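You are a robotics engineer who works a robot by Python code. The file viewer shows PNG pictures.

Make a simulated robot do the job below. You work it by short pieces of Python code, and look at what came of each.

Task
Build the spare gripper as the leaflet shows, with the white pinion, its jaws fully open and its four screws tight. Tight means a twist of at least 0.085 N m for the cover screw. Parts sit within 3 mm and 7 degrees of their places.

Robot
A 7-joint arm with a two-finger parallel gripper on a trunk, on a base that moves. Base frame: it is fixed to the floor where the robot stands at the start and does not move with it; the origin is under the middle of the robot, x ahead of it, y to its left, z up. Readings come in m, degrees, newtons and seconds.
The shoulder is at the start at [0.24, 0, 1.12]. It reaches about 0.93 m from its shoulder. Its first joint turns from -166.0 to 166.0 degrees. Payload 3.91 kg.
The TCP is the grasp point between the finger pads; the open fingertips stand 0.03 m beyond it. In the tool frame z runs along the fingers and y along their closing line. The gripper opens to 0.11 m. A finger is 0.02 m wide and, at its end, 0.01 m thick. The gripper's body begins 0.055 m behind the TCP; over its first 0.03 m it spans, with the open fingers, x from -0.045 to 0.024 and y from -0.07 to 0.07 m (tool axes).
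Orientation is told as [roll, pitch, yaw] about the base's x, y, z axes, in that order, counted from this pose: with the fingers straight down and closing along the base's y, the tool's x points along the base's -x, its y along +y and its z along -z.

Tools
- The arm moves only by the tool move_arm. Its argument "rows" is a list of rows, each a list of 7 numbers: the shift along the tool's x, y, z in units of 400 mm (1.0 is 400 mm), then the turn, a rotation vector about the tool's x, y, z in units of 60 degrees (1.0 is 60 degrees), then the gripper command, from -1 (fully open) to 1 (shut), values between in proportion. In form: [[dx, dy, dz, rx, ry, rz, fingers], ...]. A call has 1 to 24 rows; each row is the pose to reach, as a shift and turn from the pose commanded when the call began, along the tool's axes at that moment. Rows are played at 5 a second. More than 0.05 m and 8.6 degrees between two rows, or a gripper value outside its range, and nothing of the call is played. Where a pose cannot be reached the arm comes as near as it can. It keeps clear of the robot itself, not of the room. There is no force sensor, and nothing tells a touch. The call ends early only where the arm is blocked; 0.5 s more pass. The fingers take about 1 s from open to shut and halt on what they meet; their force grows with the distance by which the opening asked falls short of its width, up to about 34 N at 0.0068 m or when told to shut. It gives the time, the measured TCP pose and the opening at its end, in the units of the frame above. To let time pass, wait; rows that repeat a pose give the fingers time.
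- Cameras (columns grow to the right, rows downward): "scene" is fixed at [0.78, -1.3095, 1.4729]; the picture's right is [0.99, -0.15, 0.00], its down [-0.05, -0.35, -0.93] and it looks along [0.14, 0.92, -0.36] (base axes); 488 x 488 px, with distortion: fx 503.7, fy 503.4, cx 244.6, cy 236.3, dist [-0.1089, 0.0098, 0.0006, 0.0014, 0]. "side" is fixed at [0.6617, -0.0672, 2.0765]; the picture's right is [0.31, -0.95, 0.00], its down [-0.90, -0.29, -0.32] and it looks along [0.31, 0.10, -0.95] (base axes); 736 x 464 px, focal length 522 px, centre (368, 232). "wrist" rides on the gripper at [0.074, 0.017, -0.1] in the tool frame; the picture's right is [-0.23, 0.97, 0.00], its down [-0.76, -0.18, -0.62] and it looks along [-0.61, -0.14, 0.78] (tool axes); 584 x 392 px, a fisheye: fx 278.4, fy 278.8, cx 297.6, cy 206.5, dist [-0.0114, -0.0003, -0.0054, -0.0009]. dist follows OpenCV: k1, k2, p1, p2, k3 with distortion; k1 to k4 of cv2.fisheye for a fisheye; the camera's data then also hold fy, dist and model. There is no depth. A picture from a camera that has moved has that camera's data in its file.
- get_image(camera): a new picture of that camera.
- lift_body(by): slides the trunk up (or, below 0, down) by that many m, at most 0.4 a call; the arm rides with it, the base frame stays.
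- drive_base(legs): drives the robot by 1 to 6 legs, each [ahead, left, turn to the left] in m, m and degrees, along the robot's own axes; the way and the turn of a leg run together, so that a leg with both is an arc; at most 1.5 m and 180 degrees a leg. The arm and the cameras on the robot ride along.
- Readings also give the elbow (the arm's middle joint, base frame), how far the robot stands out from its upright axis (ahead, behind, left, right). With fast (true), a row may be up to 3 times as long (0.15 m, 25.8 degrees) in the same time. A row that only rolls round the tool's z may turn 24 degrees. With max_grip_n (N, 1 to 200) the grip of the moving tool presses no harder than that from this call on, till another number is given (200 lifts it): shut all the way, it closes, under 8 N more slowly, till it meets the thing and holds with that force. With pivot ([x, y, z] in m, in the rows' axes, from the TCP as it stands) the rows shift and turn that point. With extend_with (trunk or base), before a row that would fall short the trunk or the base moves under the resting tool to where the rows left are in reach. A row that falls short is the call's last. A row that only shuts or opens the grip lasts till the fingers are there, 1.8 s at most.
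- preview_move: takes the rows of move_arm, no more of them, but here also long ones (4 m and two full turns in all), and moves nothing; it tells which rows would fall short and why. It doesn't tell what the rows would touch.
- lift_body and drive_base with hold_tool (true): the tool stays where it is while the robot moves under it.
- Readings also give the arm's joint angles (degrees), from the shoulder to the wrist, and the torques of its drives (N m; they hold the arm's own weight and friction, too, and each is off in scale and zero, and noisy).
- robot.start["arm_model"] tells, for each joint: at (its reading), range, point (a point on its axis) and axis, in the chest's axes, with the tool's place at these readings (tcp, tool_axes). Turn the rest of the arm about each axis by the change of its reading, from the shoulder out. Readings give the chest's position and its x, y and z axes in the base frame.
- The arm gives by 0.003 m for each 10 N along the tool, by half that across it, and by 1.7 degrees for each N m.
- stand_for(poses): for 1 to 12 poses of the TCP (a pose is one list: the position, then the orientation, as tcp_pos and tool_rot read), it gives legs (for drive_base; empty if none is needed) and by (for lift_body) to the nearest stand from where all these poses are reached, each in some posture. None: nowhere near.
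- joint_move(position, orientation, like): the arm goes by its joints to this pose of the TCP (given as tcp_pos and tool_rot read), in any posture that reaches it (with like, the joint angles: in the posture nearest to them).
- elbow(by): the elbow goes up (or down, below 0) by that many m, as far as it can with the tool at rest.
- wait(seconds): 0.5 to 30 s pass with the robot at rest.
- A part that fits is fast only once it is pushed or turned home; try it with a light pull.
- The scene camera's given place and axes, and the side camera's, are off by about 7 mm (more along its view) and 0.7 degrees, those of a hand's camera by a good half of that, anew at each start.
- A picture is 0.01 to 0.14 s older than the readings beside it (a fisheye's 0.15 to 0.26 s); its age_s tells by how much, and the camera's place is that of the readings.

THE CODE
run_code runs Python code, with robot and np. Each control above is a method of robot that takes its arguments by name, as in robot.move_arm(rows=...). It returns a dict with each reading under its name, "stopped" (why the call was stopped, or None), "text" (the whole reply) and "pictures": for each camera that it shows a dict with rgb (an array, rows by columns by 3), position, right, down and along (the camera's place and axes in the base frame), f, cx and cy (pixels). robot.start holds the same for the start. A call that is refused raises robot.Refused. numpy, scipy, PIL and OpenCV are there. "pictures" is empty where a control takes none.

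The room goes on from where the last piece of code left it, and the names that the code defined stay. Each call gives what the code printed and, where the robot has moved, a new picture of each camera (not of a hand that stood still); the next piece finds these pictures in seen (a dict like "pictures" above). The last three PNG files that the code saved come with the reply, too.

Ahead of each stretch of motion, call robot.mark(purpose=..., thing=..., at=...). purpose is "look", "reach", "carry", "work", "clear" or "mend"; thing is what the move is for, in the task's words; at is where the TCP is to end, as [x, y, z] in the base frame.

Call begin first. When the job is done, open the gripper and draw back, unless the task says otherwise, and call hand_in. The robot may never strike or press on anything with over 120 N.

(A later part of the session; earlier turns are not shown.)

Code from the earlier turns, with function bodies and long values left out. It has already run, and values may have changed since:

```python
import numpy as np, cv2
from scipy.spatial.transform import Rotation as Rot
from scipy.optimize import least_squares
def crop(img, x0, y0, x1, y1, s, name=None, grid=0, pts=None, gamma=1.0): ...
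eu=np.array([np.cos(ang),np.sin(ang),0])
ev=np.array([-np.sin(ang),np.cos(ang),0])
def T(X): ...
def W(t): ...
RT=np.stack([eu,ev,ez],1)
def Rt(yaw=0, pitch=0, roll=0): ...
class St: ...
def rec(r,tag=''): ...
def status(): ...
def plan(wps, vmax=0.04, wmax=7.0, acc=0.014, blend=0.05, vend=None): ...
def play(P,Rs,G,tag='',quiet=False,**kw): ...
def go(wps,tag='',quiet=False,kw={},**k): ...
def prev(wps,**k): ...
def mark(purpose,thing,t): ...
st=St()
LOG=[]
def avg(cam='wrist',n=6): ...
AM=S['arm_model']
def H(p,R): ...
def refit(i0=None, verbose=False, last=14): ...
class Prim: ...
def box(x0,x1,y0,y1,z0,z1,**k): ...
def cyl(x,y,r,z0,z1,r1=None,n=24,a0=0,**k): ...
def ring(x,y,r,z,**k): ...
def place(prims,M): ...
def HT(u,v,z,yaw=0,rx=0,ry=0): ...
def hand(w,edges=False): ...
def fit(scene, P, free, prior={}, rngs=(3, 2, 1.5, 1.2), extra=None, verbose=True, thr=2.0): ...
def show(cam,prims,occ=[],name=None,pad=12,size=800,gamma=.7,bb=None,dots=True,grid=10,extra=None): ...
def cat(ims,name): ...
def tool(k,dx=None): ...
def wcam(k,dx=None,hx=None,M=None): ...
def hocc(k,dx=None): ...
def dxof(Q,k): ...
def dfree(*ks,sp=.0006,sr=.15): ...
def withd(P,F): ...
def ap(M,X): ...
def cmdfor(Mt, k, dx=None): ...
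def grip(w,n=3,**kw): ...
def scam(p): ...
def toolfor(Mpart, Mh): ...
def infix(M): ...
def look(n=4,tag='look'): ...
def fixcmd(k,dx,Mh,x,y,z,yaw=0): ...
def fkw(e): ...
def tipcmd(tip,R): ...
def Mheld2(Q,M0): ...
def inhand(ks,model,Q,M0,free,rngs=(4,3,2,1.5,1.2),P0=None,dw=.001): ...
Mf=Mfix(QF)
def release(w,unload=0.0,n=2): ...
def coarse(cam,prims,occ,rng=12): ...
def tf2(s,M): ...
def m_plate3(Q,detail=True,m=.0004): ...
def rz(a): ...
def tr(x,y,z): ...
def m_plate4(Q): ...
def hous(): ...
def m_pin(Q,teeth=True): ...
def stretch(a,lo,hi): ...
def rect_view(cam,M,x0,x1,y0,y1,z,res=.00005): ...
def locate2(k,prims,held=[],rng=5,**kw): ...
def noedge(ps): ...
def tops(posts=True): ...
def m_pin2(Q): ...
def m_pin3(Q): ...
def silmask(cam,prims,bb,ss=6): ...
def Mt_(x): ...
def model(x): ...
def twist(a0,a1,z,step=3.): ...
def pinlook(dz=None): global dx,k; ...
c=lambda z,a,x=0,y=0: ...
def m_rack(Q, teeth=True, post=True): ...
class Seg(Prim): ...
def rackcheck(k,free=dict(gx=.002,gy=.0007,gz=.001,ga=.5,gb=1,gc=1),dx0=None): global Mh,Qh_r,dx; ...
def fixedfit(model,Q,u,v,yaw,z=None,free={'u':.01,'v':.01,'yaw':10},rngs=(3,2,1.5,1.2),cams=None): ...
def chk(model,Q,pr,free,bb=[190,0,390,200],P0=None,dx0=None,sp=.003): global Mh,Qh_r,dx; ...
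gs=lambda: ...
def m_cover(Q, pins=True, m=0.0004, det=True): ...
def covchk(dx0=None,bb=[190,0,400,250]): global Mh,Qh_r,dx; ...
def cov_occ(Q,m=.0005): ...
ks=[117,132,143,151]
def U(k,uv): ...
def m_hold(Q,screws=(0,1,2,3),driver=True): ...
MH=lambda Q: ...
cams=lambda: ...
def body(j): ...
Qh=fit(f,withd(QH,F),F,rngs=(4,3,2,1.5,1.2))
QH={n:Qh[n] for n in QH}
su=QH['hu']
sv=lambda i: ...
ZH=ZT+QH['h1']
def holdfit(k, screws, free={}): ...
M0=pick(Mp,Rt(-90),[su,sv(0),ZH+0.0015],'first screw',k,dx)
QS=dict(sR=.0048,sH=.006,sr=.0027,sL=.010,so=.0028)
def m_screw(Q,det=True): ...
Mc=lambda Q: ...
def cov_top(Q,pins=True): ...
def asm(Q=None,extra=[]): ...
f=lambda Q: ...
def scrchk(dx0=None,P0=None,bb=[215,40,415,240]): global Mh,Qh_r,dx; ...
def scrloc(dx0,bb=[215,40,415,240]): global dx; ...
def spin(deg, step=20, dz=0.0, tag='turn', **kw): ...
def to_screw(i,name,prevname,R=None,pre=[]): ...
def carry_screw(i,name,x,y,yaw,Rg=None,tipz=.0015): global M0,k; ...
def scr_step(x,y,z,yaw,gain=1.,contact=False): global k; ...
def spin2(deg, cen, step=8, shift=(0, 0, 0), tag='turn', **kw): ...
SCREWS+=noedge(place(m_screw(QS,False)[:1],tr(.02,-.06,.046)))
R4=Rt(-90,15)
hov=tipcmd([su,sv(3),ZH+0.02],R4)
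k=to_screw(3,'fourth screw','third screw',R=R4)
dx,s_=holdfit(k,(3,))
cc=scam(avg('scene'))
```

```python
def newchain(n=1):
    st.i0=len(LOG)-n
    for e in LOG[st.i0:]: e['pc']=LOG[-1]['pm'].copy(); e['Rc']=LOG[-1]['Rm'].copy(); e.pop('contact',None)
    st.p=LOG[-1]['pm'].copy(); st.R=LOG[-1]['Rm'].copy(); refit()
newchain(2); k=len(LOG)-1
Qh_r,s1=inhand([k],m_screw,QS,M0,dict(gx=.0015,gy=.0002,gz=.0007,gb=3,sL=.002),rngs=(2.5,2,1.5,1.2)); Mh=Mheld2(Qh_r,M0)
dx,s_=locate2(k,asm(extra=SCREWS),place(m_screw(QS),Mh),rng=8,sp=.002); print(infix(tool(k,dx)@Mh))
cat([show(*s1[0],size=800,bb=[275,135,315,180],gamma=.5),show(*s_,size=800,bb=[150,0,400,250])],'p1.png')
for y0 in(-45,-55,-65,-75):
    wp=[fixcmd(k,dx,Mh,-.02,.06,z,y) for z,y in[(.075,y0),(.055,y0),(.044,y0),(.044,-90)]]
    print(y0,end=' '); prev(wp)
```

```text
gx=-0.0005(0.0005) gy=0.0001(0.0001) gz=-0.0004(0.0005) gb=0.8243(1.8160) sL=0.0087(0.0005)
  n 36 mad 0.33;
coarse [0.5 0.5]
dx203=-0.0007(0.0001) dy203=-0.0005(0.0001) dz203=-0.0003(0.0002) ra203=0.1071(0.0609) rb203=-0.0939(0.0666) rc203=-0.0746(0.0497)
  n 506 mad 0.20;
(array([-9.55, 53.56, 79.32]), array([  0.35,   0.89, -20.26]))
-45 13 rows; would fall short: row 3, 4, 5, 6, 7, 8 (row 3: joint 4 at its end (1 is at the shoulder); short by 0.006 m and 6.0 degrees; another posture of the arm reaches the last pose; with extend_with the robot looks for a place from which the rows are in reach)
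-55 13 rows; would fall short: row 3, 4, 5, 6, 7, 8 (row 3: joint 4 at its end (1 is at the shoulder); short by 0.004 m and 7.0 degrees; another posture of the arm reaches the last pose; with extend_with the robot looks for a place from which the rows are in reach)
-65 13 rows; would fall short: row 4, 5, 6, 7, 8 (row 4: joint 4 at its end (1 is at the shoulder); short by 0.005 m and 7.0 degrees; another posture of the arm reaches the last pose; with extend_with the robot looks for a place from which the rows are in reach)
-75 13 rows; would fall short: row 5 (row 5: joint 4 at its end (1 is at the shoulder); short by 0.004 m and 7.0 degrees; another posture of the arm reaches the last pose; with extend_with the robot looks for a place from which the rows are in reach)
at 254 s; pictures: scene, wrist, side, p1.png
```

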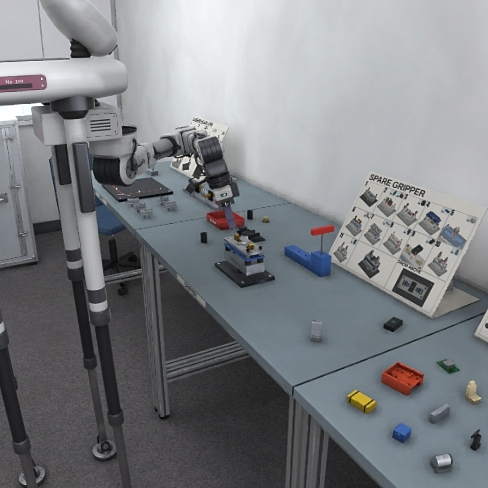

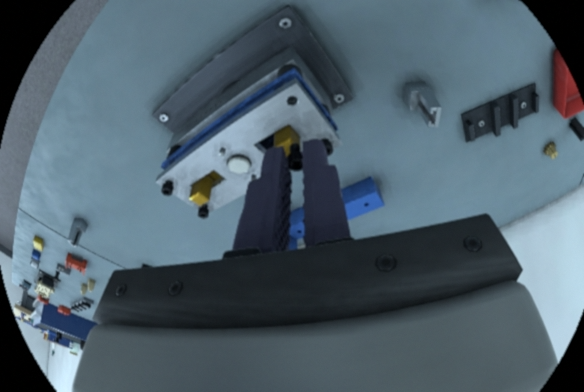

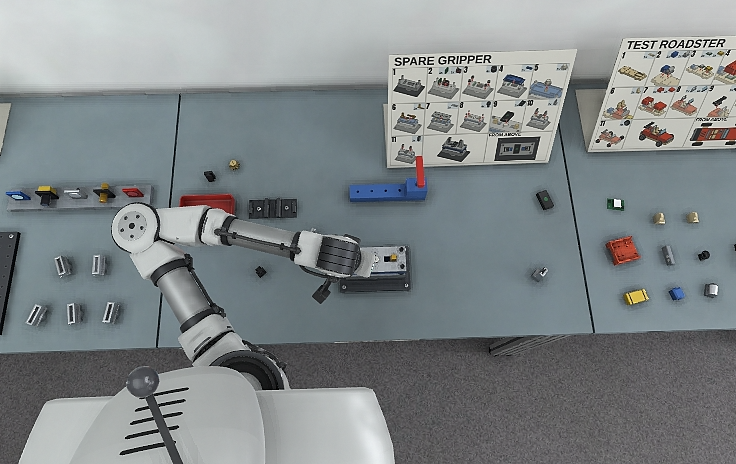

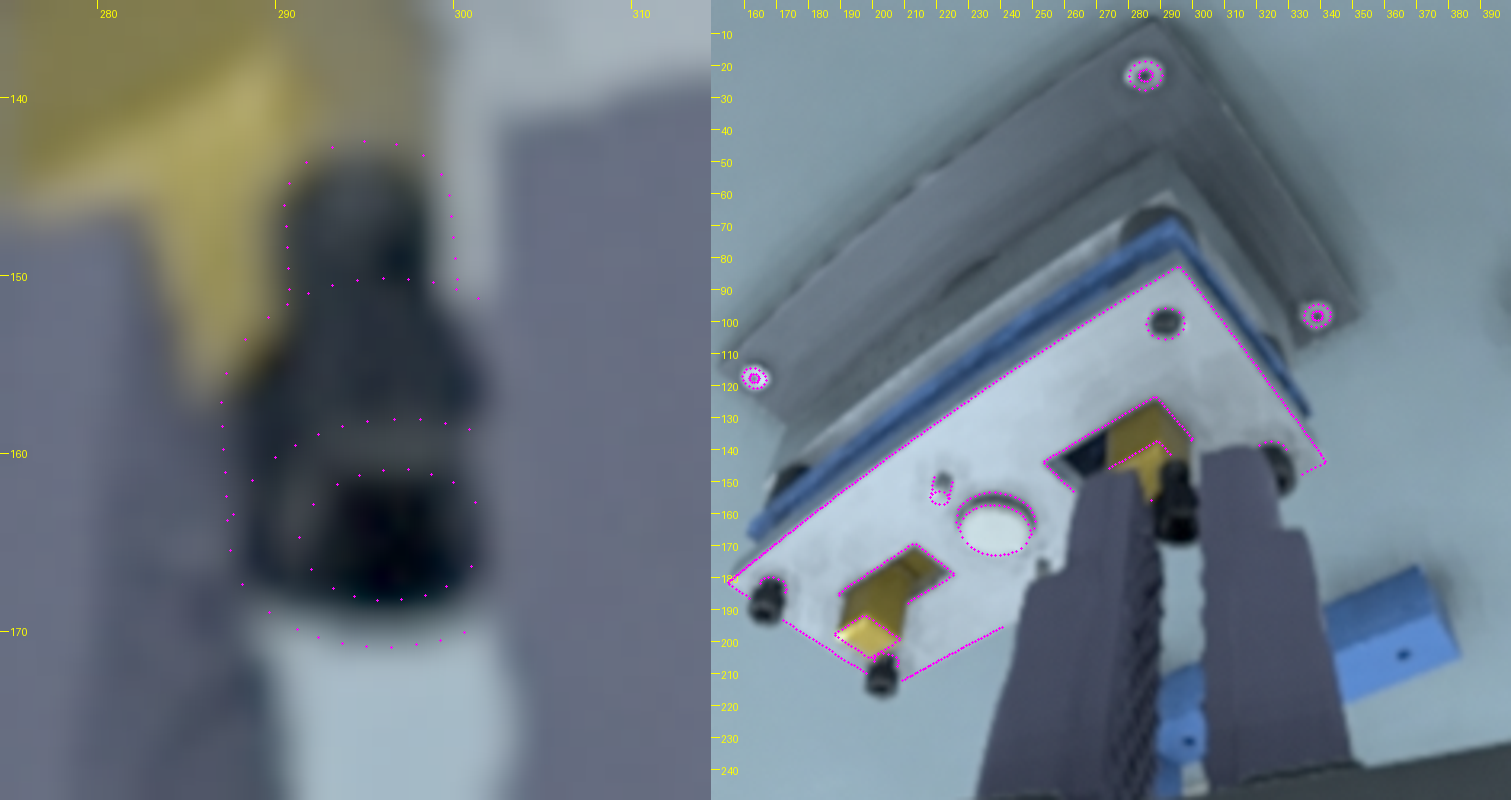

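```python
t,R=fixcmd(k,dx,Mh,-.02,.06,.056,-20); mark('carry','fourth screw',t-[0,0,.011])
r=robot.drive_base(legs=[[-0.04,0,0]],hold_tool=True); rec(r,'drive'); status(); newchain(1)
Mt=toolfor(Mf@tr(-.02,.06,0.058)@rz(-20),Mh); t=T(Mt[:3,3]); R=Mt[:3,:3]; t0=T(st.p)
wp=[(np.r_[t[:2],t0[2]-.003],R),(t,R)]
prev(wp+[fixcmd(k,dx,Mh,-.02,.06,.044,-20),fixcmd(k,dx,Mh,-.02,.06,.044,-75)])
go(wp,'screw',acc=.006,blend=.008)
k=look(); refit(); scrchk(P0=gs())
```

```text
#204 t 255.7 T [-0.0217  0.0502  1.0081] rpy [  0.3 -14.9 -20.4] w 0.0089 | meas-cmd mm [-1.6  0.7  2.3] deg [ 0.06 -0.04 -0.05] stopped None
   q [-41.1, 90.6, 80.5, 140.4, -83.1, -92.7, -77.8] tq [0.06, 16.54, -6.93, 0.5, 0.28, 0.17, 0.0] elbow [-0.0457  0.4242  1.1623] chest z 1.1562
11 rows; every row is in reach
#205 t 257.0 T [-0.0306  0.0553  0.984 ] rpy [  0.2 -15.7 -20.4] w 0.0089 | meas-cmd mm [ 1.  -0.3 -0. ] deg [ 0.22  0.05 -0.26] stopped None
   q [-42.6, 88.8, 84.4, 143.6, -78.2, -91.6, -79.4] tq [1.01, 15.38, -6.67, 0.69, 0.33, 0.19, -0.03] elbow [-0.0532  0.4357  1.1499] chest z 1.1561
gx=-0.0005(0.0005) gy=0.0001(0.0001) gz=-0.0005(0.0005)
  n 32 mad 0.34;
coarse [0.5 1.5]
dx206=-0.0007(0.0001) dy206=-0.0006(0.0001) dz206=-0.0015(0.0002) ra206=0.1283(0.0629) rb206=0.0120(0.0665) rc206=-0.0511(0.0586)
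  n 379 mad 0.18;
(array([-20.06,  59.14,  56.23]), array([  0.22,   0.12, -20.27])) [-0.6  0.4] zerr 0.1 dz -1.5
at 257 s; pictures: scene, wrist, side, p1.png
```

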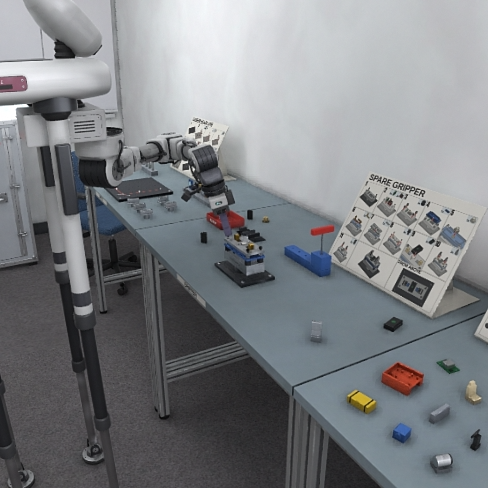

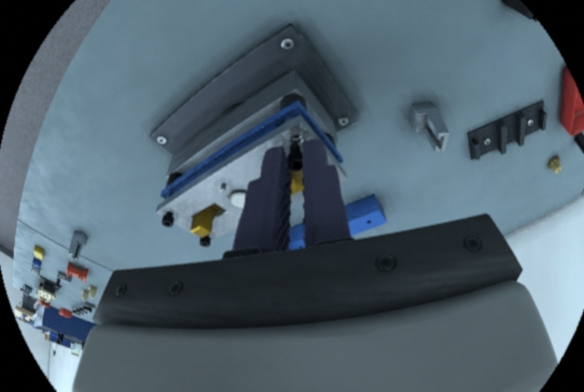

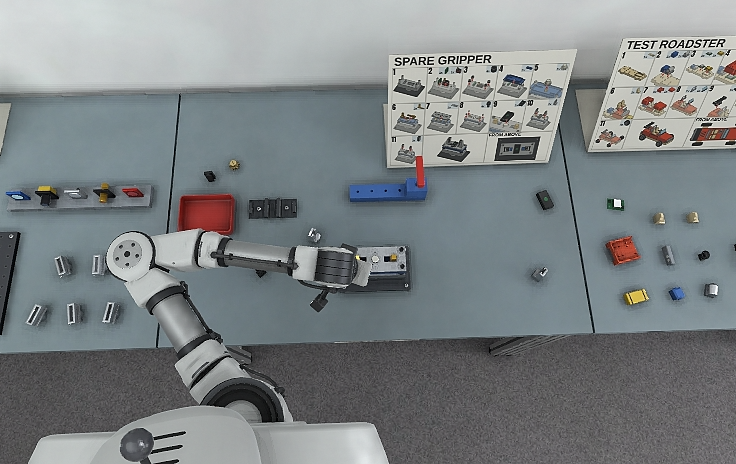

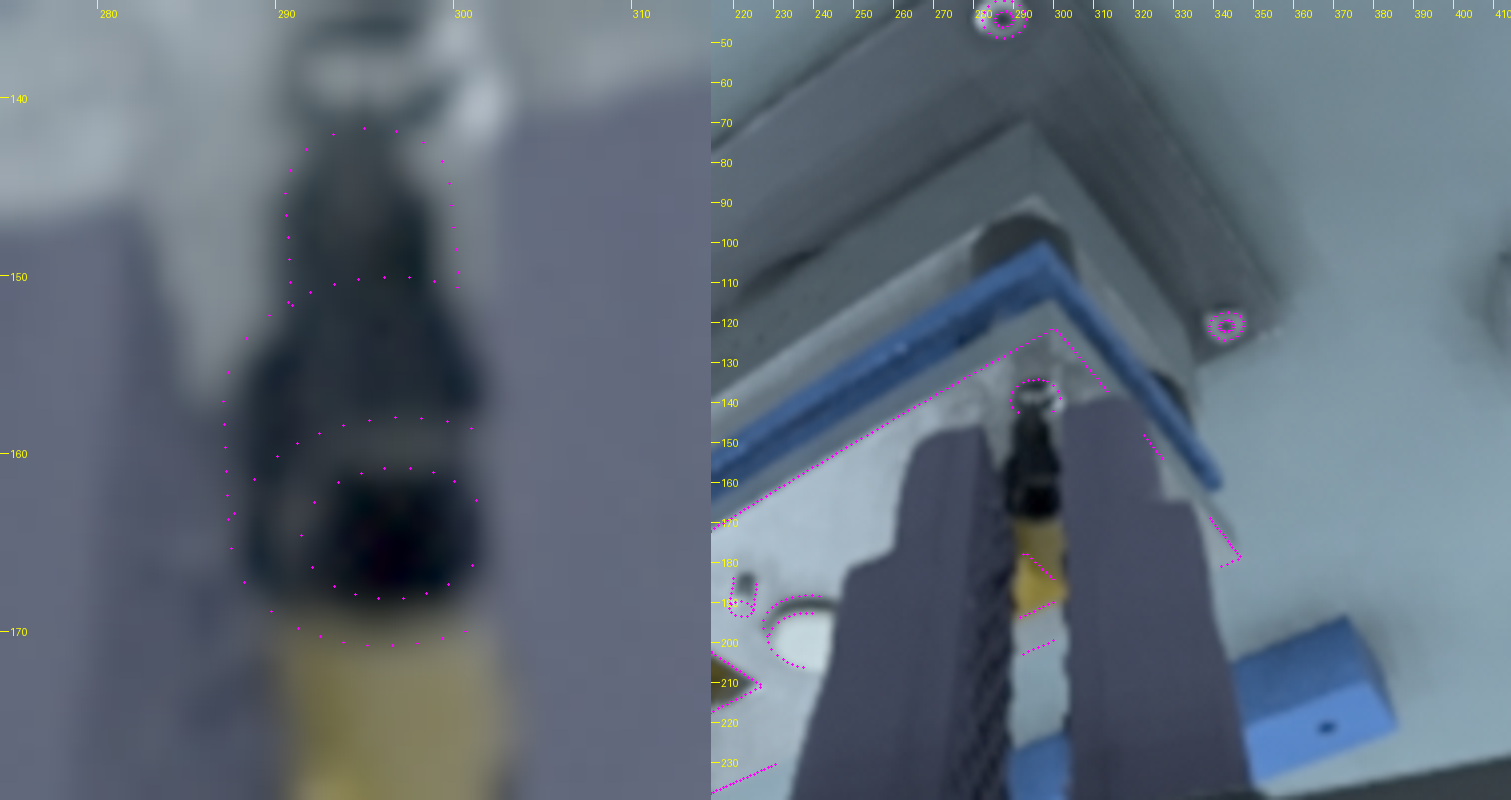

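```python
e,z=scr_step(-.02,.06,.0522,-20,gain=.9)
if e<0.9:
    e,z=scr_step(-.02,.06,.0440,-20,gain=.7,contact=True)
```

```text
dx208=-0.0001(0.0001) dy208=-0.0006(0.0001) dz208=-0.0016(0.0002) ra208=0.3069(0.0582) rb208=-0.0506(0.0656) rc208=0.1050(0.0572)
  n 393 mad 0.19;
(array([-19.37,  60.01,  52.14]), array([  0.19,   0.  , -19.84])) [-1.   0.3] zerr -0.3 dz -1.6
dx210=-0.0004(0.0001) dy210=-0.0008(0.0001) dz210=0.0002(0.0002) ra210=-0.1037(0.0634) rb210=-0.3887(0.0645) rc210=0.3593(0.0617)
  n 371 mad 0.17;
(array([-19.92,  59.66,  45.83]), array([ -0.27,  -0.46, -19.75])) [1.8 1.5] zerr 1.4 dz 0.2
at 260 s; pictures: scene, wrist, side, p1.png
```

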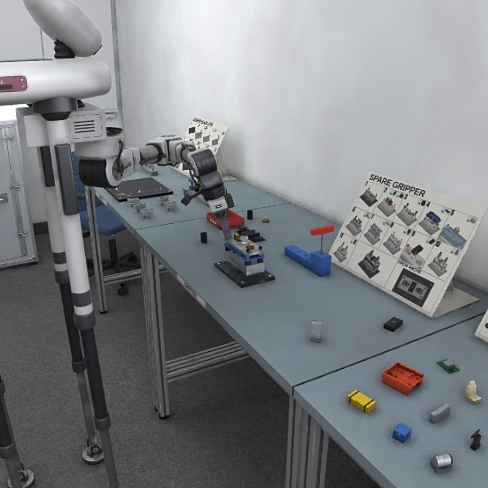

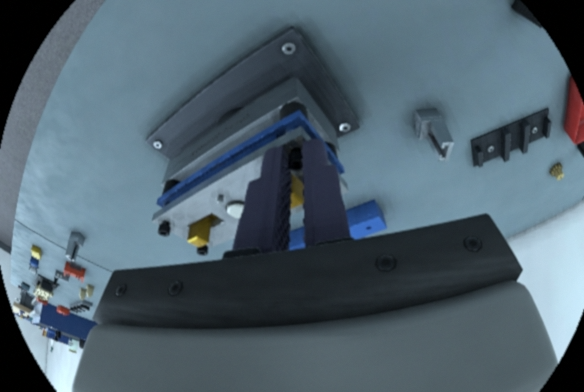

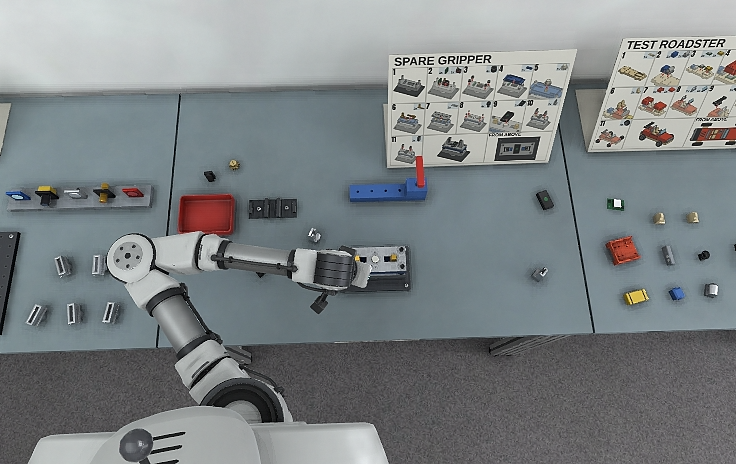

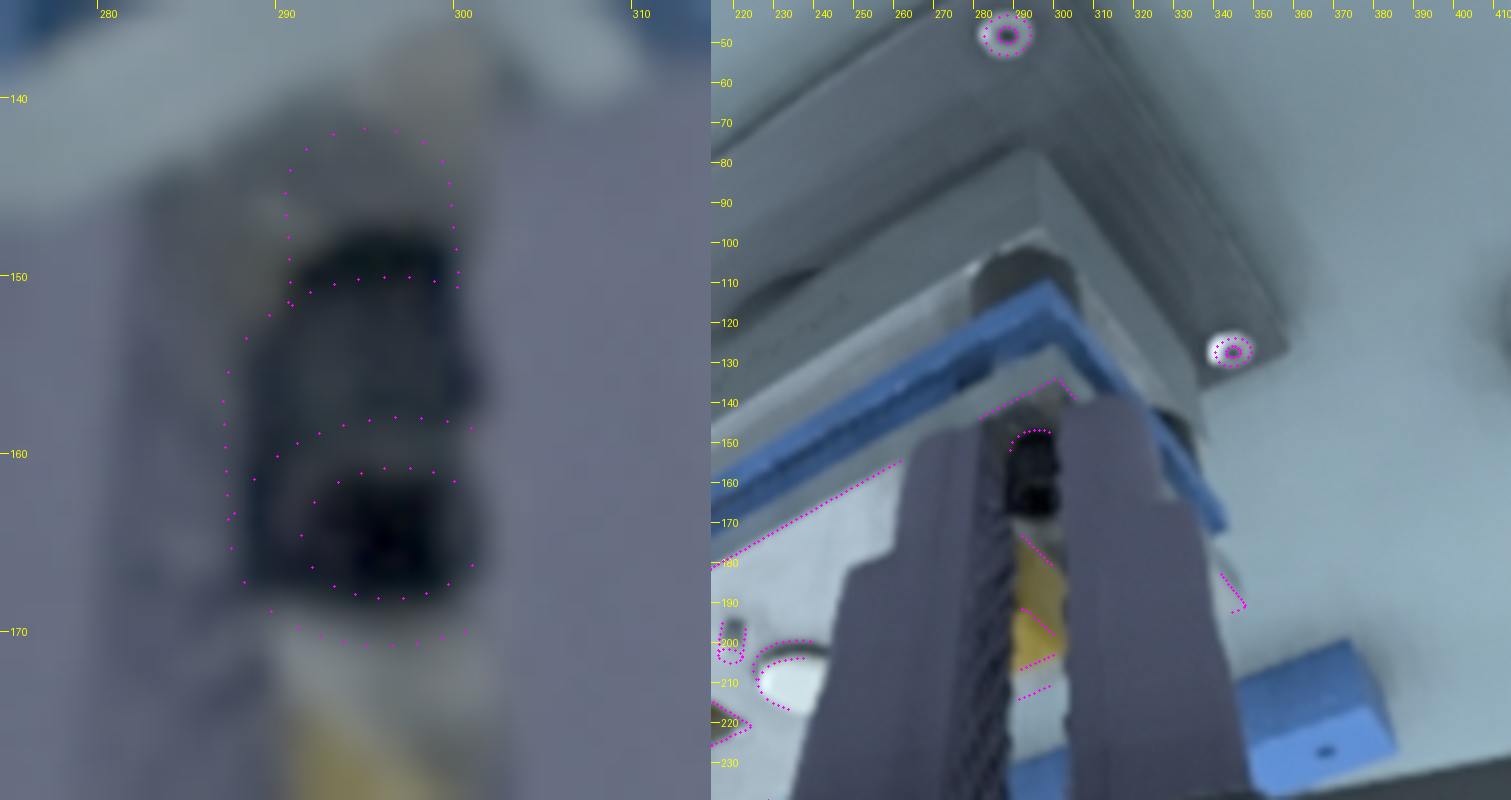

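```python
mark('work','fourth screw',T(st.p))
cen=(H(st.p,st.R)@Mh)[:3,3]
spin2(48,cen,step=8)
SCREWS+=noedge(place(m_screw(QS,False)[:1],tr(-.02,.06,.046)))
hov=np.array([su,QH['dv'],1.036]); t0=T(st.p); up=-(RT.T@st.R[:,2])
wps=[(t0+up*.035,None),([0.08,-0.03,1.06],Rt(-90),0.096),(hov+[0,0,.025],Rt(-90),0.096),(hov,Rt(-90),0.096)]
prev(wps+[(hov-[0,0,.05],None),(hov+[0,0,.02],None)])
mark('clear','fourth screw',wps[0][0]); release(0.02,0.0015,2); mark('reach','driver',hov)
go(wps,'hover',blend=.025)
k=look(); refit()
print(np.array([robot.get_image(camera='wrist').get('joint torques',None) for _ in range(4)]))
crop(LOG[k]['pics']['wrist']['rgb'],180,20,420,260,4,'p1.png',grid=20,gamma=.7)
```

```text
#211 t 261.7 T [-0.0268  0.0597  0.973 ] rpy [ -0.4 -16.2 -67.8] w 0.0088 | meas-cmd mm [ 0.2 -1.   1.3] deg [-0.32 -0.05  0.28] stopped None
   q [-50.7, 85.8, 85.8, 140.7, -85.1, -80.7, -21.6] tq [-1.59, 15.98, -4.66, 0.07, 0.21, -0.75, 0.06] elbow [-0.0887  0.4705  1.1346] chest z 1.1561
14 rows; every row is in reach
#213 t 265.3 T [ 0.1913 -0.1174  1.0363] rpy [ -0.1  -0.3 -89.6] w 0.0962 | meas-cmd mm [-0.6  0.6  0.3] deg [-0.3  0.1  0.4] stopped None
   q [-3.0, 97.4, 86.5, 69.9, -96.0, -95.6, 22.7] tq [0.42, 27.6, -7.23, 0.27, 0.07, 0.15, -0.03] elbow [0.0196 0.2    1.2012] chest z 1.1517
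[None None None None]
at 266 s; pictures: scene, wrist, side, p1.png
```

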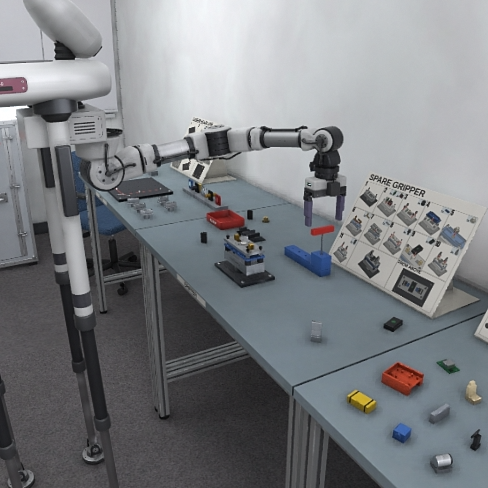

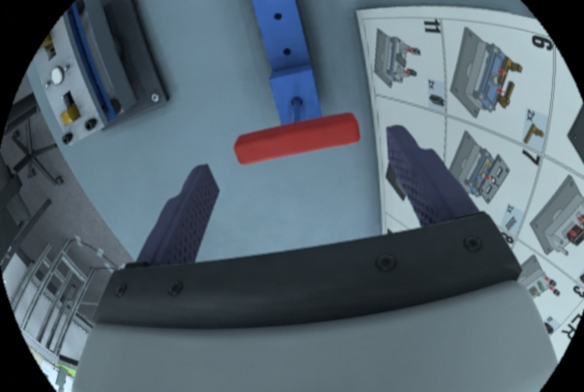

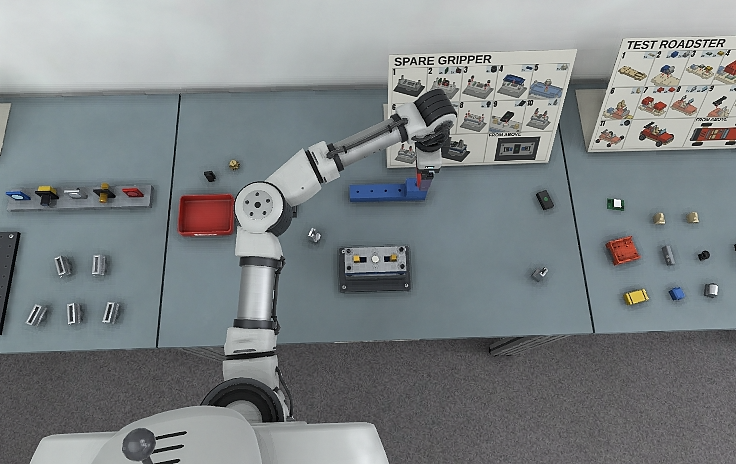

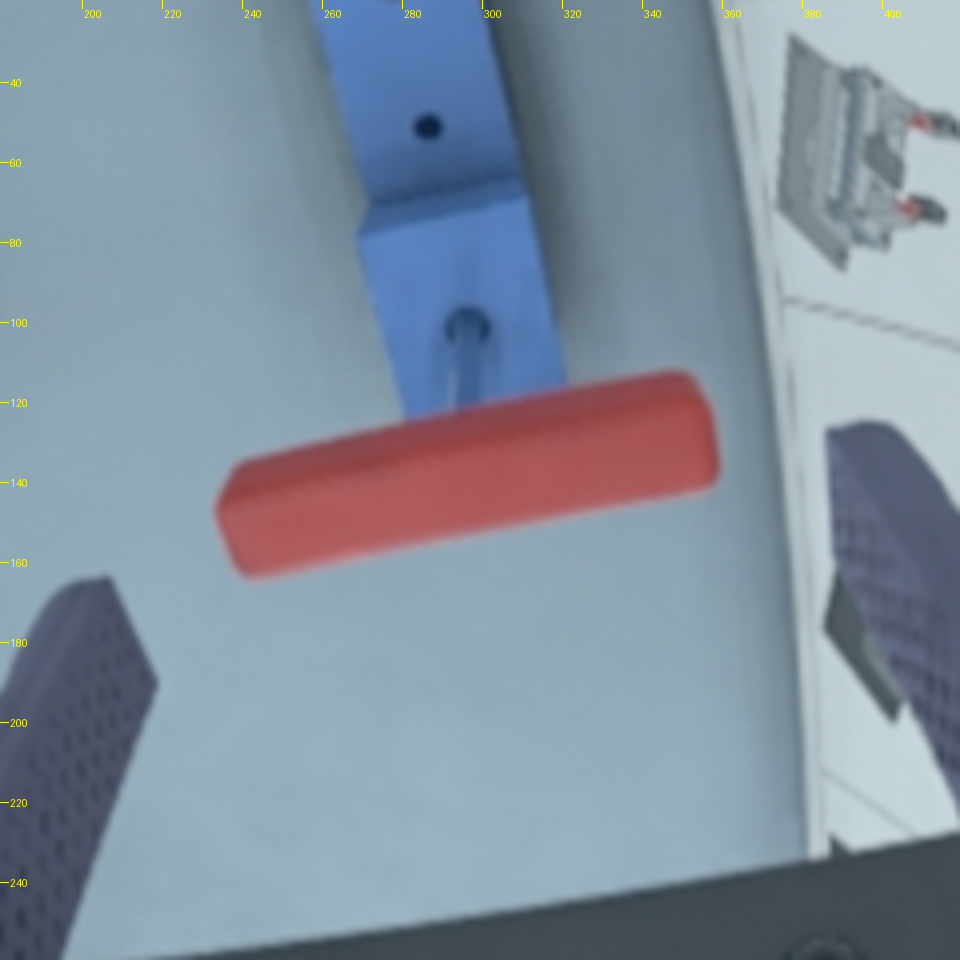

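```python
kD=k
HOLES=[ring(0,sv(i),.0035,QH['h1'],n=12) for i in range(4)]
QD=dict(aL=.035,aw=.007,ah=.009,ac=.0015,ar=.002,aS=.115,hr=.0045)
def m_drv(Q,shaft=None,tip=True):
    L,w,h,c=Q['aL'],Q['aw'],Q['ah'],Q['ac']
    l=lambda x:[[x,-w+c,-h],[x,w-c,-h],[x,w,-h+c],[x,w,h-c],[x,w-c,h],[x,-w+c,h],[x,-w,h-c],[x,-w,-h+c]]
    p=Prim(l(-L),l(L),smooth=True,use='btv')
    return [p,cyl(0,0,Q['ar'],-(shaft or Q['aS']),-h,n=12,use='bv' if tip else 'v')]
def holdm(Q,scr=()): return m_hold(QH,scr,driver=False)+[ring(Q.get('hx',0),Q.get('hv',QH['dv']),Q['hr'],QH['h2'],n=12)]
dx,s_=locate2(k,place(holdm(QD)+HOLES,MH(QH))+asm(extra=SCREWS)[:16],place(m_drv(QD),HT(su,QH['dv'],.982)),rng=6,sp=.002)
P={**QD,'u':su,'v':QH['dv'],'z':.982,'yaw':0.,'rx':0.,'ry':0.,'hx':0.,'hv':QH['dv']}
kk=[132,143,151,199,kD]
F={'u':.002,'v':.002,'z':.002,'yaw':2,'rx':1.5,'ry':1.5,'aL':.002,'aw':.001,'ah':.001,'ac':.001,'ar':.0005,'hr':.001,'hx':.0005,'hv':.0005}
F.update(dfree(*kk,sp=.0007,sr=.3)); P.update({n+str(j):v for j in ks for n,v in zip(('dx','dy','dz','ra','rb','rc'),dxof(Qh,j)) if j in kk})
def body(j,d): return place([box(-.0,.0235,-.07,.07,-.09,-.055,edges=False),box(-.0,.0235,-.07,.07,-.14,-.085,edges=False)]+hand(LOG[j]['w'])[:-1],tool(j,d))+place([box(-.045,.0235,-.05,.05,-.09,-.055,edges=False)],tool(j,d))
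def f(Q):
    o=[]
    for j in kk:
        d=np.array(LOG[j]['dx'])+dxof(Q,j)
        o.append((wcam(j,d),place(holdm(Q)+(HOLES if j==kD else []),MH(QH))+place(m_drv(Q,tip=False),HT(Q['u'],Q['v'],Q['z'],Q['yaw'],Q['rx'],Q['ry'])),body(j,d)))
    return o
Qd=fit(f,withd(P,F),F,rngs=(3,2,1.5,1.2))
s_=f(Qd); cat([show(*s_[-1],size=800,bb=[220,40,370,180]),show(*s_[0],size=800,bb=[490,130,584,270]),show(*s_[1],size=800,bb=[490,160,584,300])],'p1.png')
```

```text
coarse [ 0. -2.]
dx214=-0.0005(0.0002) dy214=-0.0011(0.0003) dz214=0.0023(0.0003) ra214=-0.0183(0.0998) rb214=-0.2369(0.0888) rc214=0.0329(0.0449)
  n 518 mad 0.19;
u=0.1920(0.0002) v=-0.1182(0.0003) z=0.9818(0.0004) yaw=-0.2452(0.1633) rx=1.7543(0.3397) ry=0.6112(0.2291) aL=0.0363(0.0002) aw=0.0082(0.0002) ah=0.0072(0.0004) ac=0.0020(0.0008) ar=0.0019(0.0001) hr=0.0051(0.0001) hx=-0.0000(0.0002) hv=-0.1180(0.0002) dx132=-0.0006(0.0004) dy132=0.0001(0.0005) dz132=0.0013(0.0006) ra132=-0.0696(0.1540) rb132=-0.6969(0.1438) rc132=0.0953(0.1097) dx143=-0.0005(0.0004) dy143=-0.0000(0.0005) dz143=0.0004(0.0006) ra143=-0.3206(0.1503) rb143=-0.0152(0.1430) rc143=0.4382(0.1083) dx151=-0.0012(0.0004) dy151=0.0003(0.0005) dz151=0.0011(0.0006) ra151=-0.4542(0.1570) rb151=-0.2607(0.1476) rc151=0.7126(0.1168) dx199=-0.0016(0.0001) dy199=-0.0008(0.0006) dz199=-0.0034(0.0002) ra199=0.0954(0.1899) rb199=-0.2302(0.1021) rc199=0.6964(0.0585) dx214=0.0004(0.0004) dy214=0.0005(0.0004) dz214=0.0002(0.0004) ra214=-0.2253(0.1575) rb214=0.1049(0.1552) rc214=0.1707(0.1067)
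  n 246 mad 0.27;  n 215 mad 0.46;  n 187 mad 0.39;  n 340 mad 0.27;  n 397 mad 0.10;
at 266 s; pictures: p1.png
```

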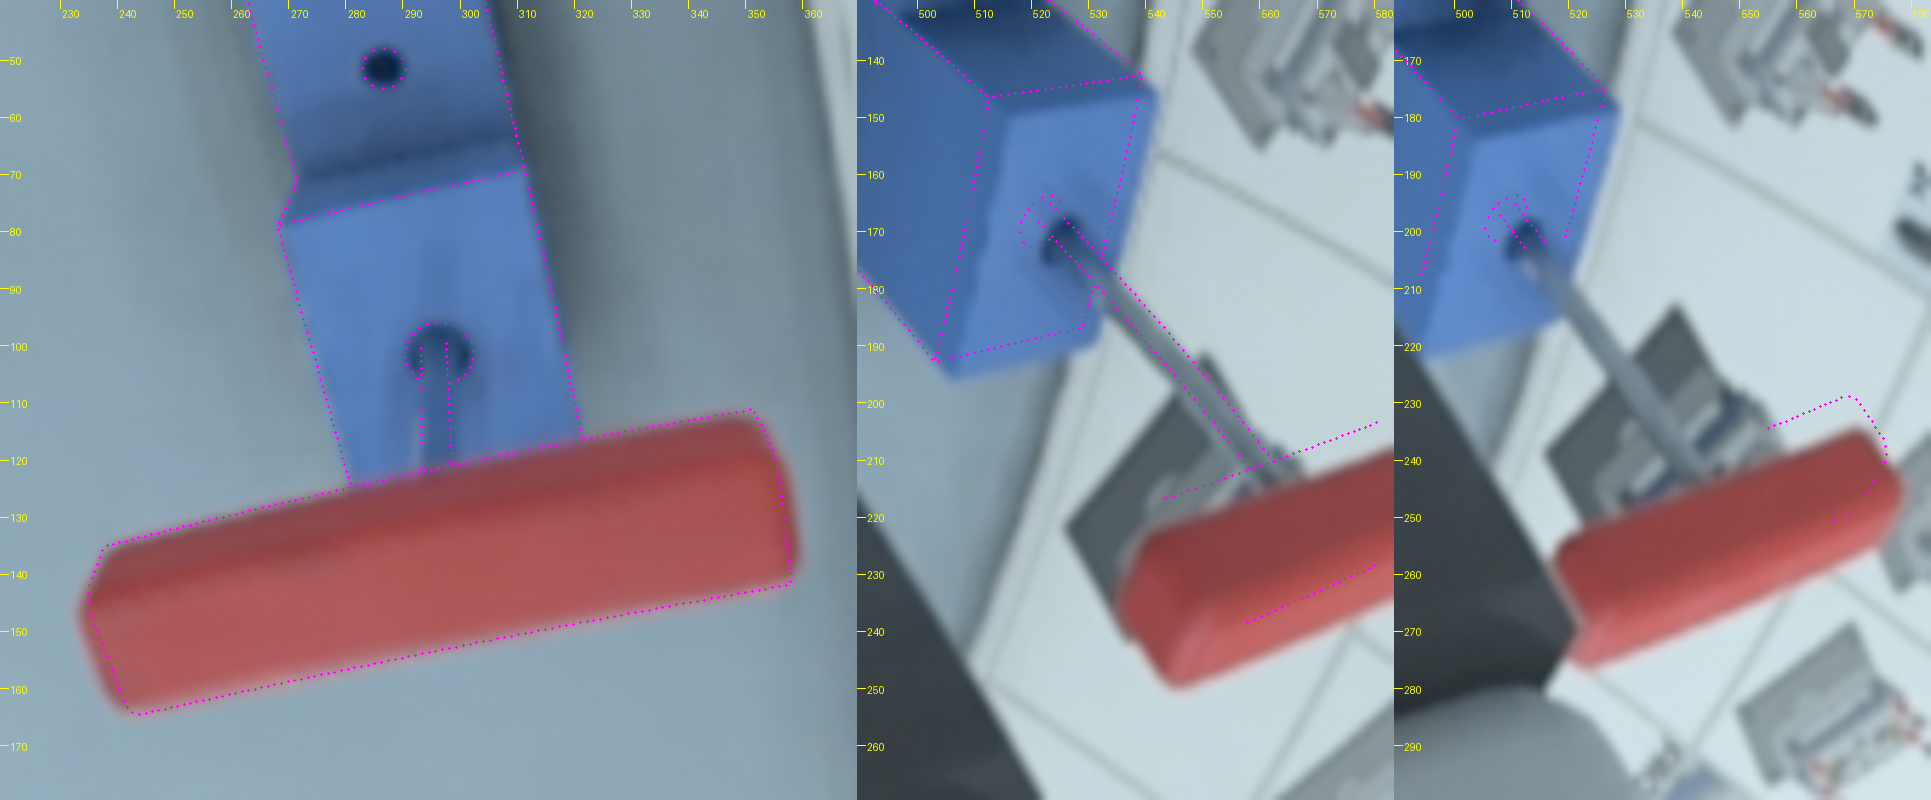

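```python
iB=[i for i,e in enumerate(LOG) if e['tag']=='drive' and i<204][-1]; print(iB)
def refit_range(a,b,idx):
    c=LOG[b-1]['pc'].copy()
    def Cof(x,e): 
        R=Rot.from_rotvec(x[3:]).as_matrix(); return c+x[:3]+R@(e['pc']-c),R@e['Rc']
    def res(x):
        o=[]
        for i in idx:
            e=LOG[i]; p,R=Cof(x,e)
            for pm,Rm in [(e['pm'],e['Rm']),fkw(e)]: o.append(np.r_[(pm-p)/0.001,Rot.from_matrix(Rm@R.T).as_rotvec()/0.003])
        return np.array(o).ravel()
    x=least_squares(res,np.zeros(6),x_scale=1e-3).x; print(x[:3]*1000,np.degrees(x[3:]))
    for e in LOG[a:b]: e['pc'],e['Rc']=Cof(x,e)
refit_range(iB,202,[i for i in range(126,200) if not LOG[i].get('contact')])
QD.update(aL=.0365,aw=.008,ah=.008,ac=.0015,ar=.0021,hr=.005)
def m_drv(Q,shaft=None,tip=True):
    L,w,h,c=Q['aL'],Q['aw'],Q['ah'],Q['ac']
    l=lambda x:[[x,-w+c,-h],[x,w-c,-h],[x,w,-h+c],[x,w,h-c],[x,w-c,h],[x,-w+c,h],[x,-w,h-c],[x,-w,-h+c]]
    p=Prim(l(-L),l(L),smooth=True,use='v')
    ends=[Seg((s*L,-w+2*c,h-.3*c),(s*L,w-2*c,h-.3*c)) for s in(-1,1)]
    return [p,cyl(0,0,Q['ar'],-(shaft or Q['aS']),-h,n=12,use='bv' if tip else 'v')]+ends
kk=[132,143,151,199,kD]
for j in kk[:-1]:
    sh,d=coarse(wcam(j),place(holdm(QD),MH(QH)),hocc(j),5); LOG[j]['dx']=[-d@eu,-d@ev,0,0,0,0]; print(sh)
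P={**QD,'u':su,'v':QH['dv'],'z':.9825,'yaw':0.,'rx':0.,'ry':0.,'hx':0.,'hv':QH['dv']}
F={'u':.002,'v':.002,'z':.002,'yaw':2,'rx':1.5,'ry':1.5,'aL':.002,'aw':.001,'ah':.001,'ac':.0005,'ar':.0005,'hr':.001,'hx':.0005,'hv':.0005}
F.update(dfree(*kk,sp=.0015,sr=.3))
Qd=fit(f,withd(P,F),F,rngs=(3,2.5,2,1.5,1.2))
s_=f(Qd); cat([show(*s_[-1],size=800,bb=[220,40,370,180]),show(*s_[0],size=800,bb=[490,130,584,270]),show(*s_[1],size=800,bb=[490,160,584,300])],'p1.png')
```

```text
66
[-1.9695  1.0193 -3.3781] [-0.0928 -0.303   0.7534]
[1. 1.]
[ 0.  -0.5]
[-1.5 -3. ]
[-3. -1.]
u=0.1920(0.0003) v=-0.1180(0.0003) z=0.9825(0.0002) yaw=-0.0904(0.1821) rx=-0.1478(0.3418) ry=0.2699(0.2723) aL=0.0377(0.0004) aw=0.0075(0.0001) ah=0.0083(0.0003) ac=0.0015(0.0005) ar=0.0026(0.0001) hr=0.0050(0.0001) hx=-0.0000(0.0001) hv=-0.1182(0.0002) dx132=0.0011(0.0003) dy132=-0.0008(0.0006) dz132=-0.0024(0.0005) ra132=0.2573(0.1244) rb132=-0.2093(0.1242) rc132=-0.1140(0.1090) dx143=0.0004(0.0003) dy143=-0.0009(0.0007) dz143=-0.0009(0.0005) ra143=0.3383(0.1568) rb143=-0.1058(0.1335) rc143=-0.1531(0.1263) dx151=-0.0025(0.0003) dy151=0.0011(0.0007) dz151=0.0026(0.0006) ra151=0.3432(0.1555) rb151=-0.0432(0.1413) rc151=-0.2354(0.1367) dx199=0.0000(0.0001) dy199=0.0006(0.0003) dz199=0.0010(0.0002) ra199=0.1680(0.1195) rb199=-0.3185(0.0983) rc199=0.0322(0.0492) dx214=0.0004(0.0004) dy214=0.0006(0.0005) dz214=0.0009(0.0006) ra214=-0.2389(0.1902) rb214=0.0628(0.1743) rc214=0.2141(0.1120)
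  n 485 mad 0.11;  n 399 mad 0.11;  n 373 mad 0.10;  n 396 mad 0.29;  n 403 mad 0.10;
at 266 s; pictures: p1.png
```

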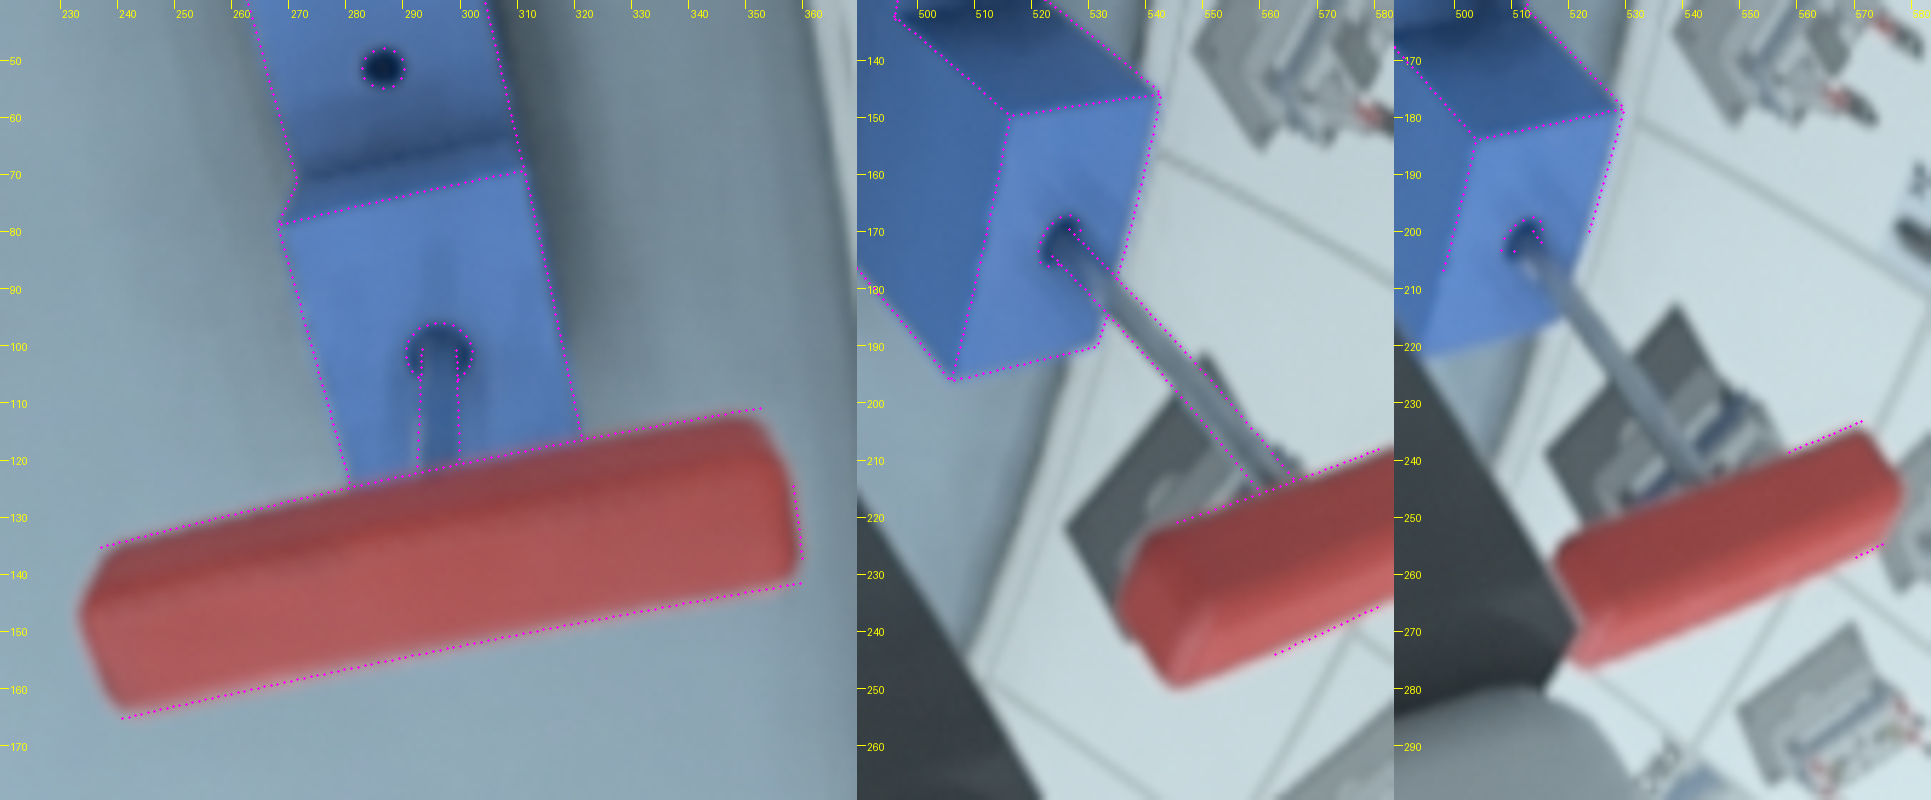

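```python
QD={n:Qd[n] for n in QD}; dx=np.array(LOG[kD]['dx'])+dxof(Qd,kD)
Md=HT(.192,-.118,.9825,0)
Mg=H(W([.192,-.118,.9905]),Rt(-90)); t,R=cmdfor(Mg,kD,dx); mark('reach','driver',t)
go([(t,R,0.09)],'down',acc=0.008)
k=look()
pr_=place(holdm(QD)+HOLES,MH(QH))+place(m_drv(QD,tip=False),Md)
dx,s_=locate2(k,pr_,[],rng=5,sp=.002)
X=np.linalg.inv(tool(k,dx))@Md; print(np.round(X[:3,3]*1000,2),np.round(X[:3,:3],4))
show(*s_,size=900,bb=[190,30,400,240],name='p1.png')
```

```text
#215 t 267.2 T [ 0.1922 -0.1168  0.9868] rpy [  0.1   0.1 -90.3] w 0.0902 | meas-cmd mm [ 0.1  0.7 -0.5] deg [-0.16 -0.27 -0.05] stopped None
   q [-3.4, 94.4, 89.6, 71.3, -93.9, -91.9, 22.6] tq [0.18, 28.0, -7.51, 0.6, 0.13, 0.17, 0.0] elbow [0.0217 0.1995 1.1775] chest z 1.1504
coarse [-2. -2.]
dx216=0.0006(0.0001) dy216=-0.0007(0.0001) dz216=0.0013(0.0002) ra216=0.0814(0.0629) rb216=-0.3478(0.0573) rc216=-0.0110(0.0564)
  n 608 mad 0.19;
[ 0.13 -0.78  6.12] [[ 0.0045  1.      0.0059]
 [ 1.     -0.0045  0.003 ]
 [ 0.003   0.0059 -1.    ]]
at 268 s; pictures: scene, wrist, side, p1.png
```

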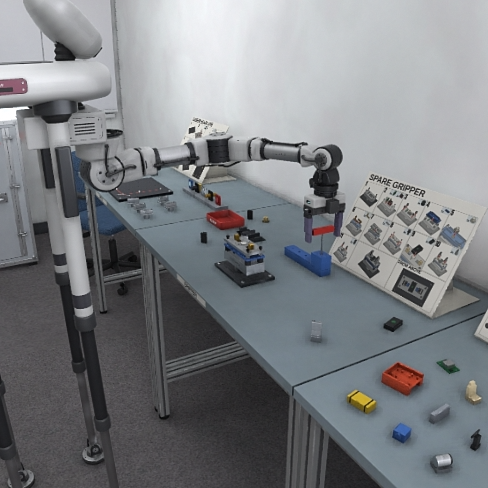

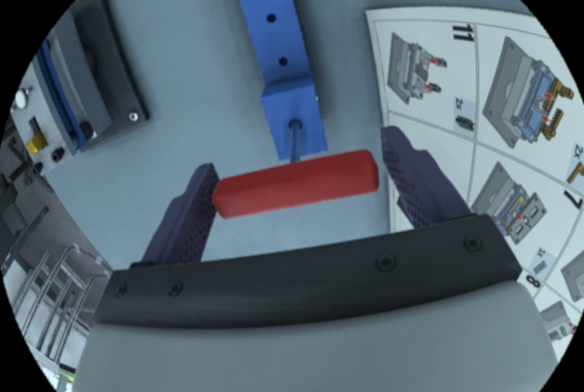

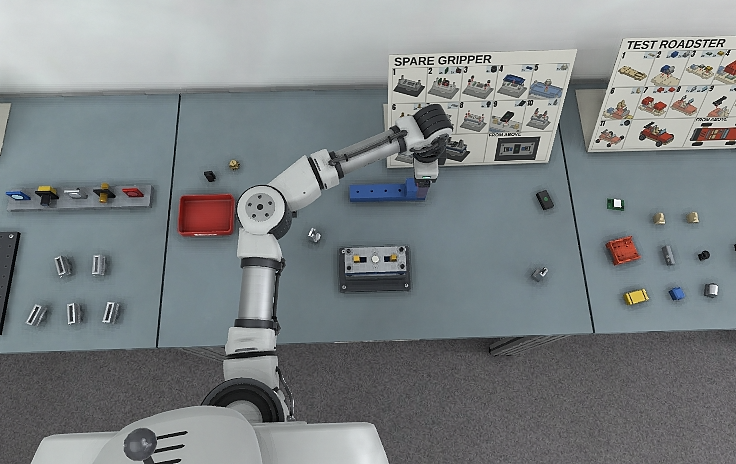

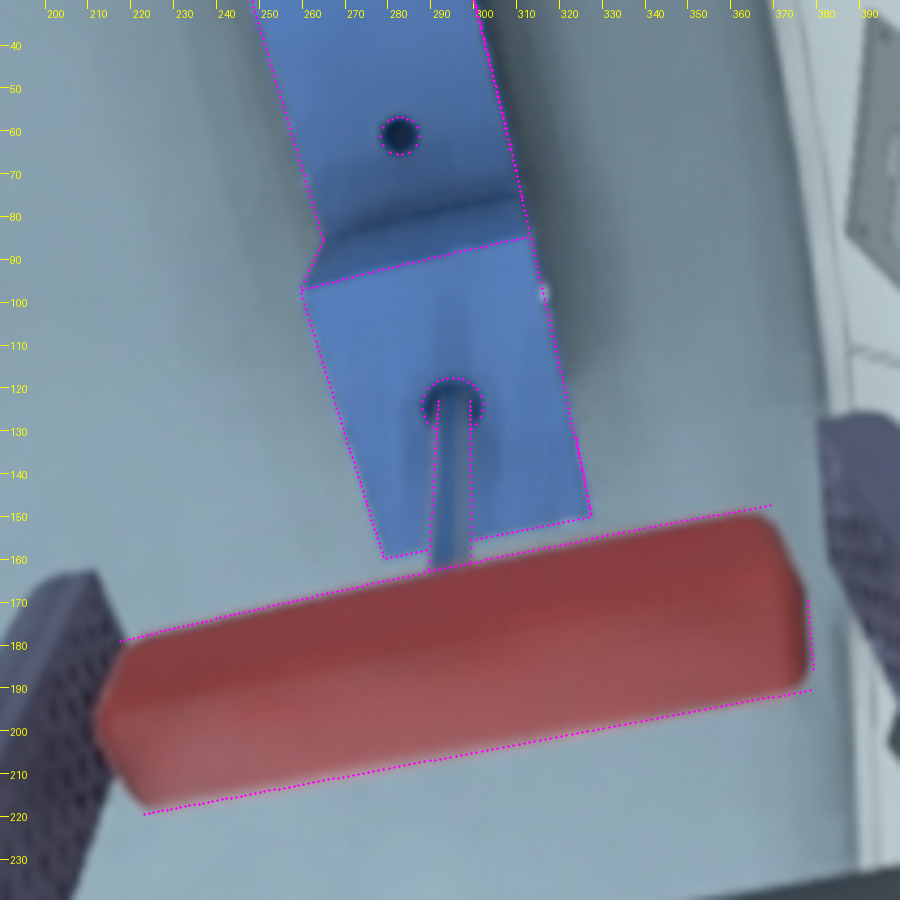

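```python
Rgrab=st.R.copy(); Pgrab=st.p.copy(); dxgrab=list(dx); kgrab=k
grip(None,1); LOG[-1]['contact']=True
M0=X.copy(); M0[1,3]=0
assert st.r['grip_width']>0.06
t0=T(st.p); tf=T(ap(Mf,np.array([.02,-.06,.046])))
Rw=lambda yaw:Rot.from_euler('z',yaw+90,degrees=True).as_matrix()@Rgrab
wps=[(t0+[0,0,.08],None),(np.r_[t0[:2]+[-.03,.01],1.10],None),(np.r_[tf[:2],1.105],Rw(62))]
P_,Rs_,G_=plan(wps,wmax=14,blend=.02); print(len(P_)); prev(wps,wmax=14)
mark('carry','driver',np.r_[tf[:2],1.07])
try: play(P_,Rs_,G_,'carry')
except robot.Refused as ex: print(ex); go(wps,'carry',blend=.02)
k=look(); refit()
cc=scam(avg('scene'))
cat([crop(LOG[k]['pics']['wrist']['rgb'],240,70,360,190,7.5,grid=10,gamma=.7),crop(cc['rgb'],225,175,295,265,10,grid=10)],'p1.png')
```

```text
#217 t 268.9 T [ 0.1921 -0.1168  0.9876] rpy [ -0.1   0.4 -90. ] w 0.0753 | meas-cmd mm [-0.   0.7  0.3] deg [ 0.14 -0.08  0.25] stopped None
   q [-3.1, 94.4, 89.5, 70.7, -94.0, -92.3, 22.9] tq [0.59, 28.99, -6.96, 0.72, -0.01, 0.03, 0.0] elbow [0.0233 0.2012 1.1788] chest z 1.1504
16
16 rows; every row is in reach
row 5 steps farther than a row can; nothing moved
#219 t 275.2 T [ 0.0172 -0.0674  1.105 ] rpy [-0.2  0.3 61.7] w 0.0753 | meas-cmd mm [ 1.8 -0.4  0. ] deg [-0.05 -0.   -0.05] stopped None
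   q [-19.5, 111.2, 80.8, 108.4, -113.0, -91.2, -152.1] tq [1.53, 19.57, -7.65, -1.09, 0.05, 0.15, -0.06] elbow [-0.0123  0.2922  1.2859] chest z 1.1518
at 276 s; pictures: scene, wrist, side, p1.png
```

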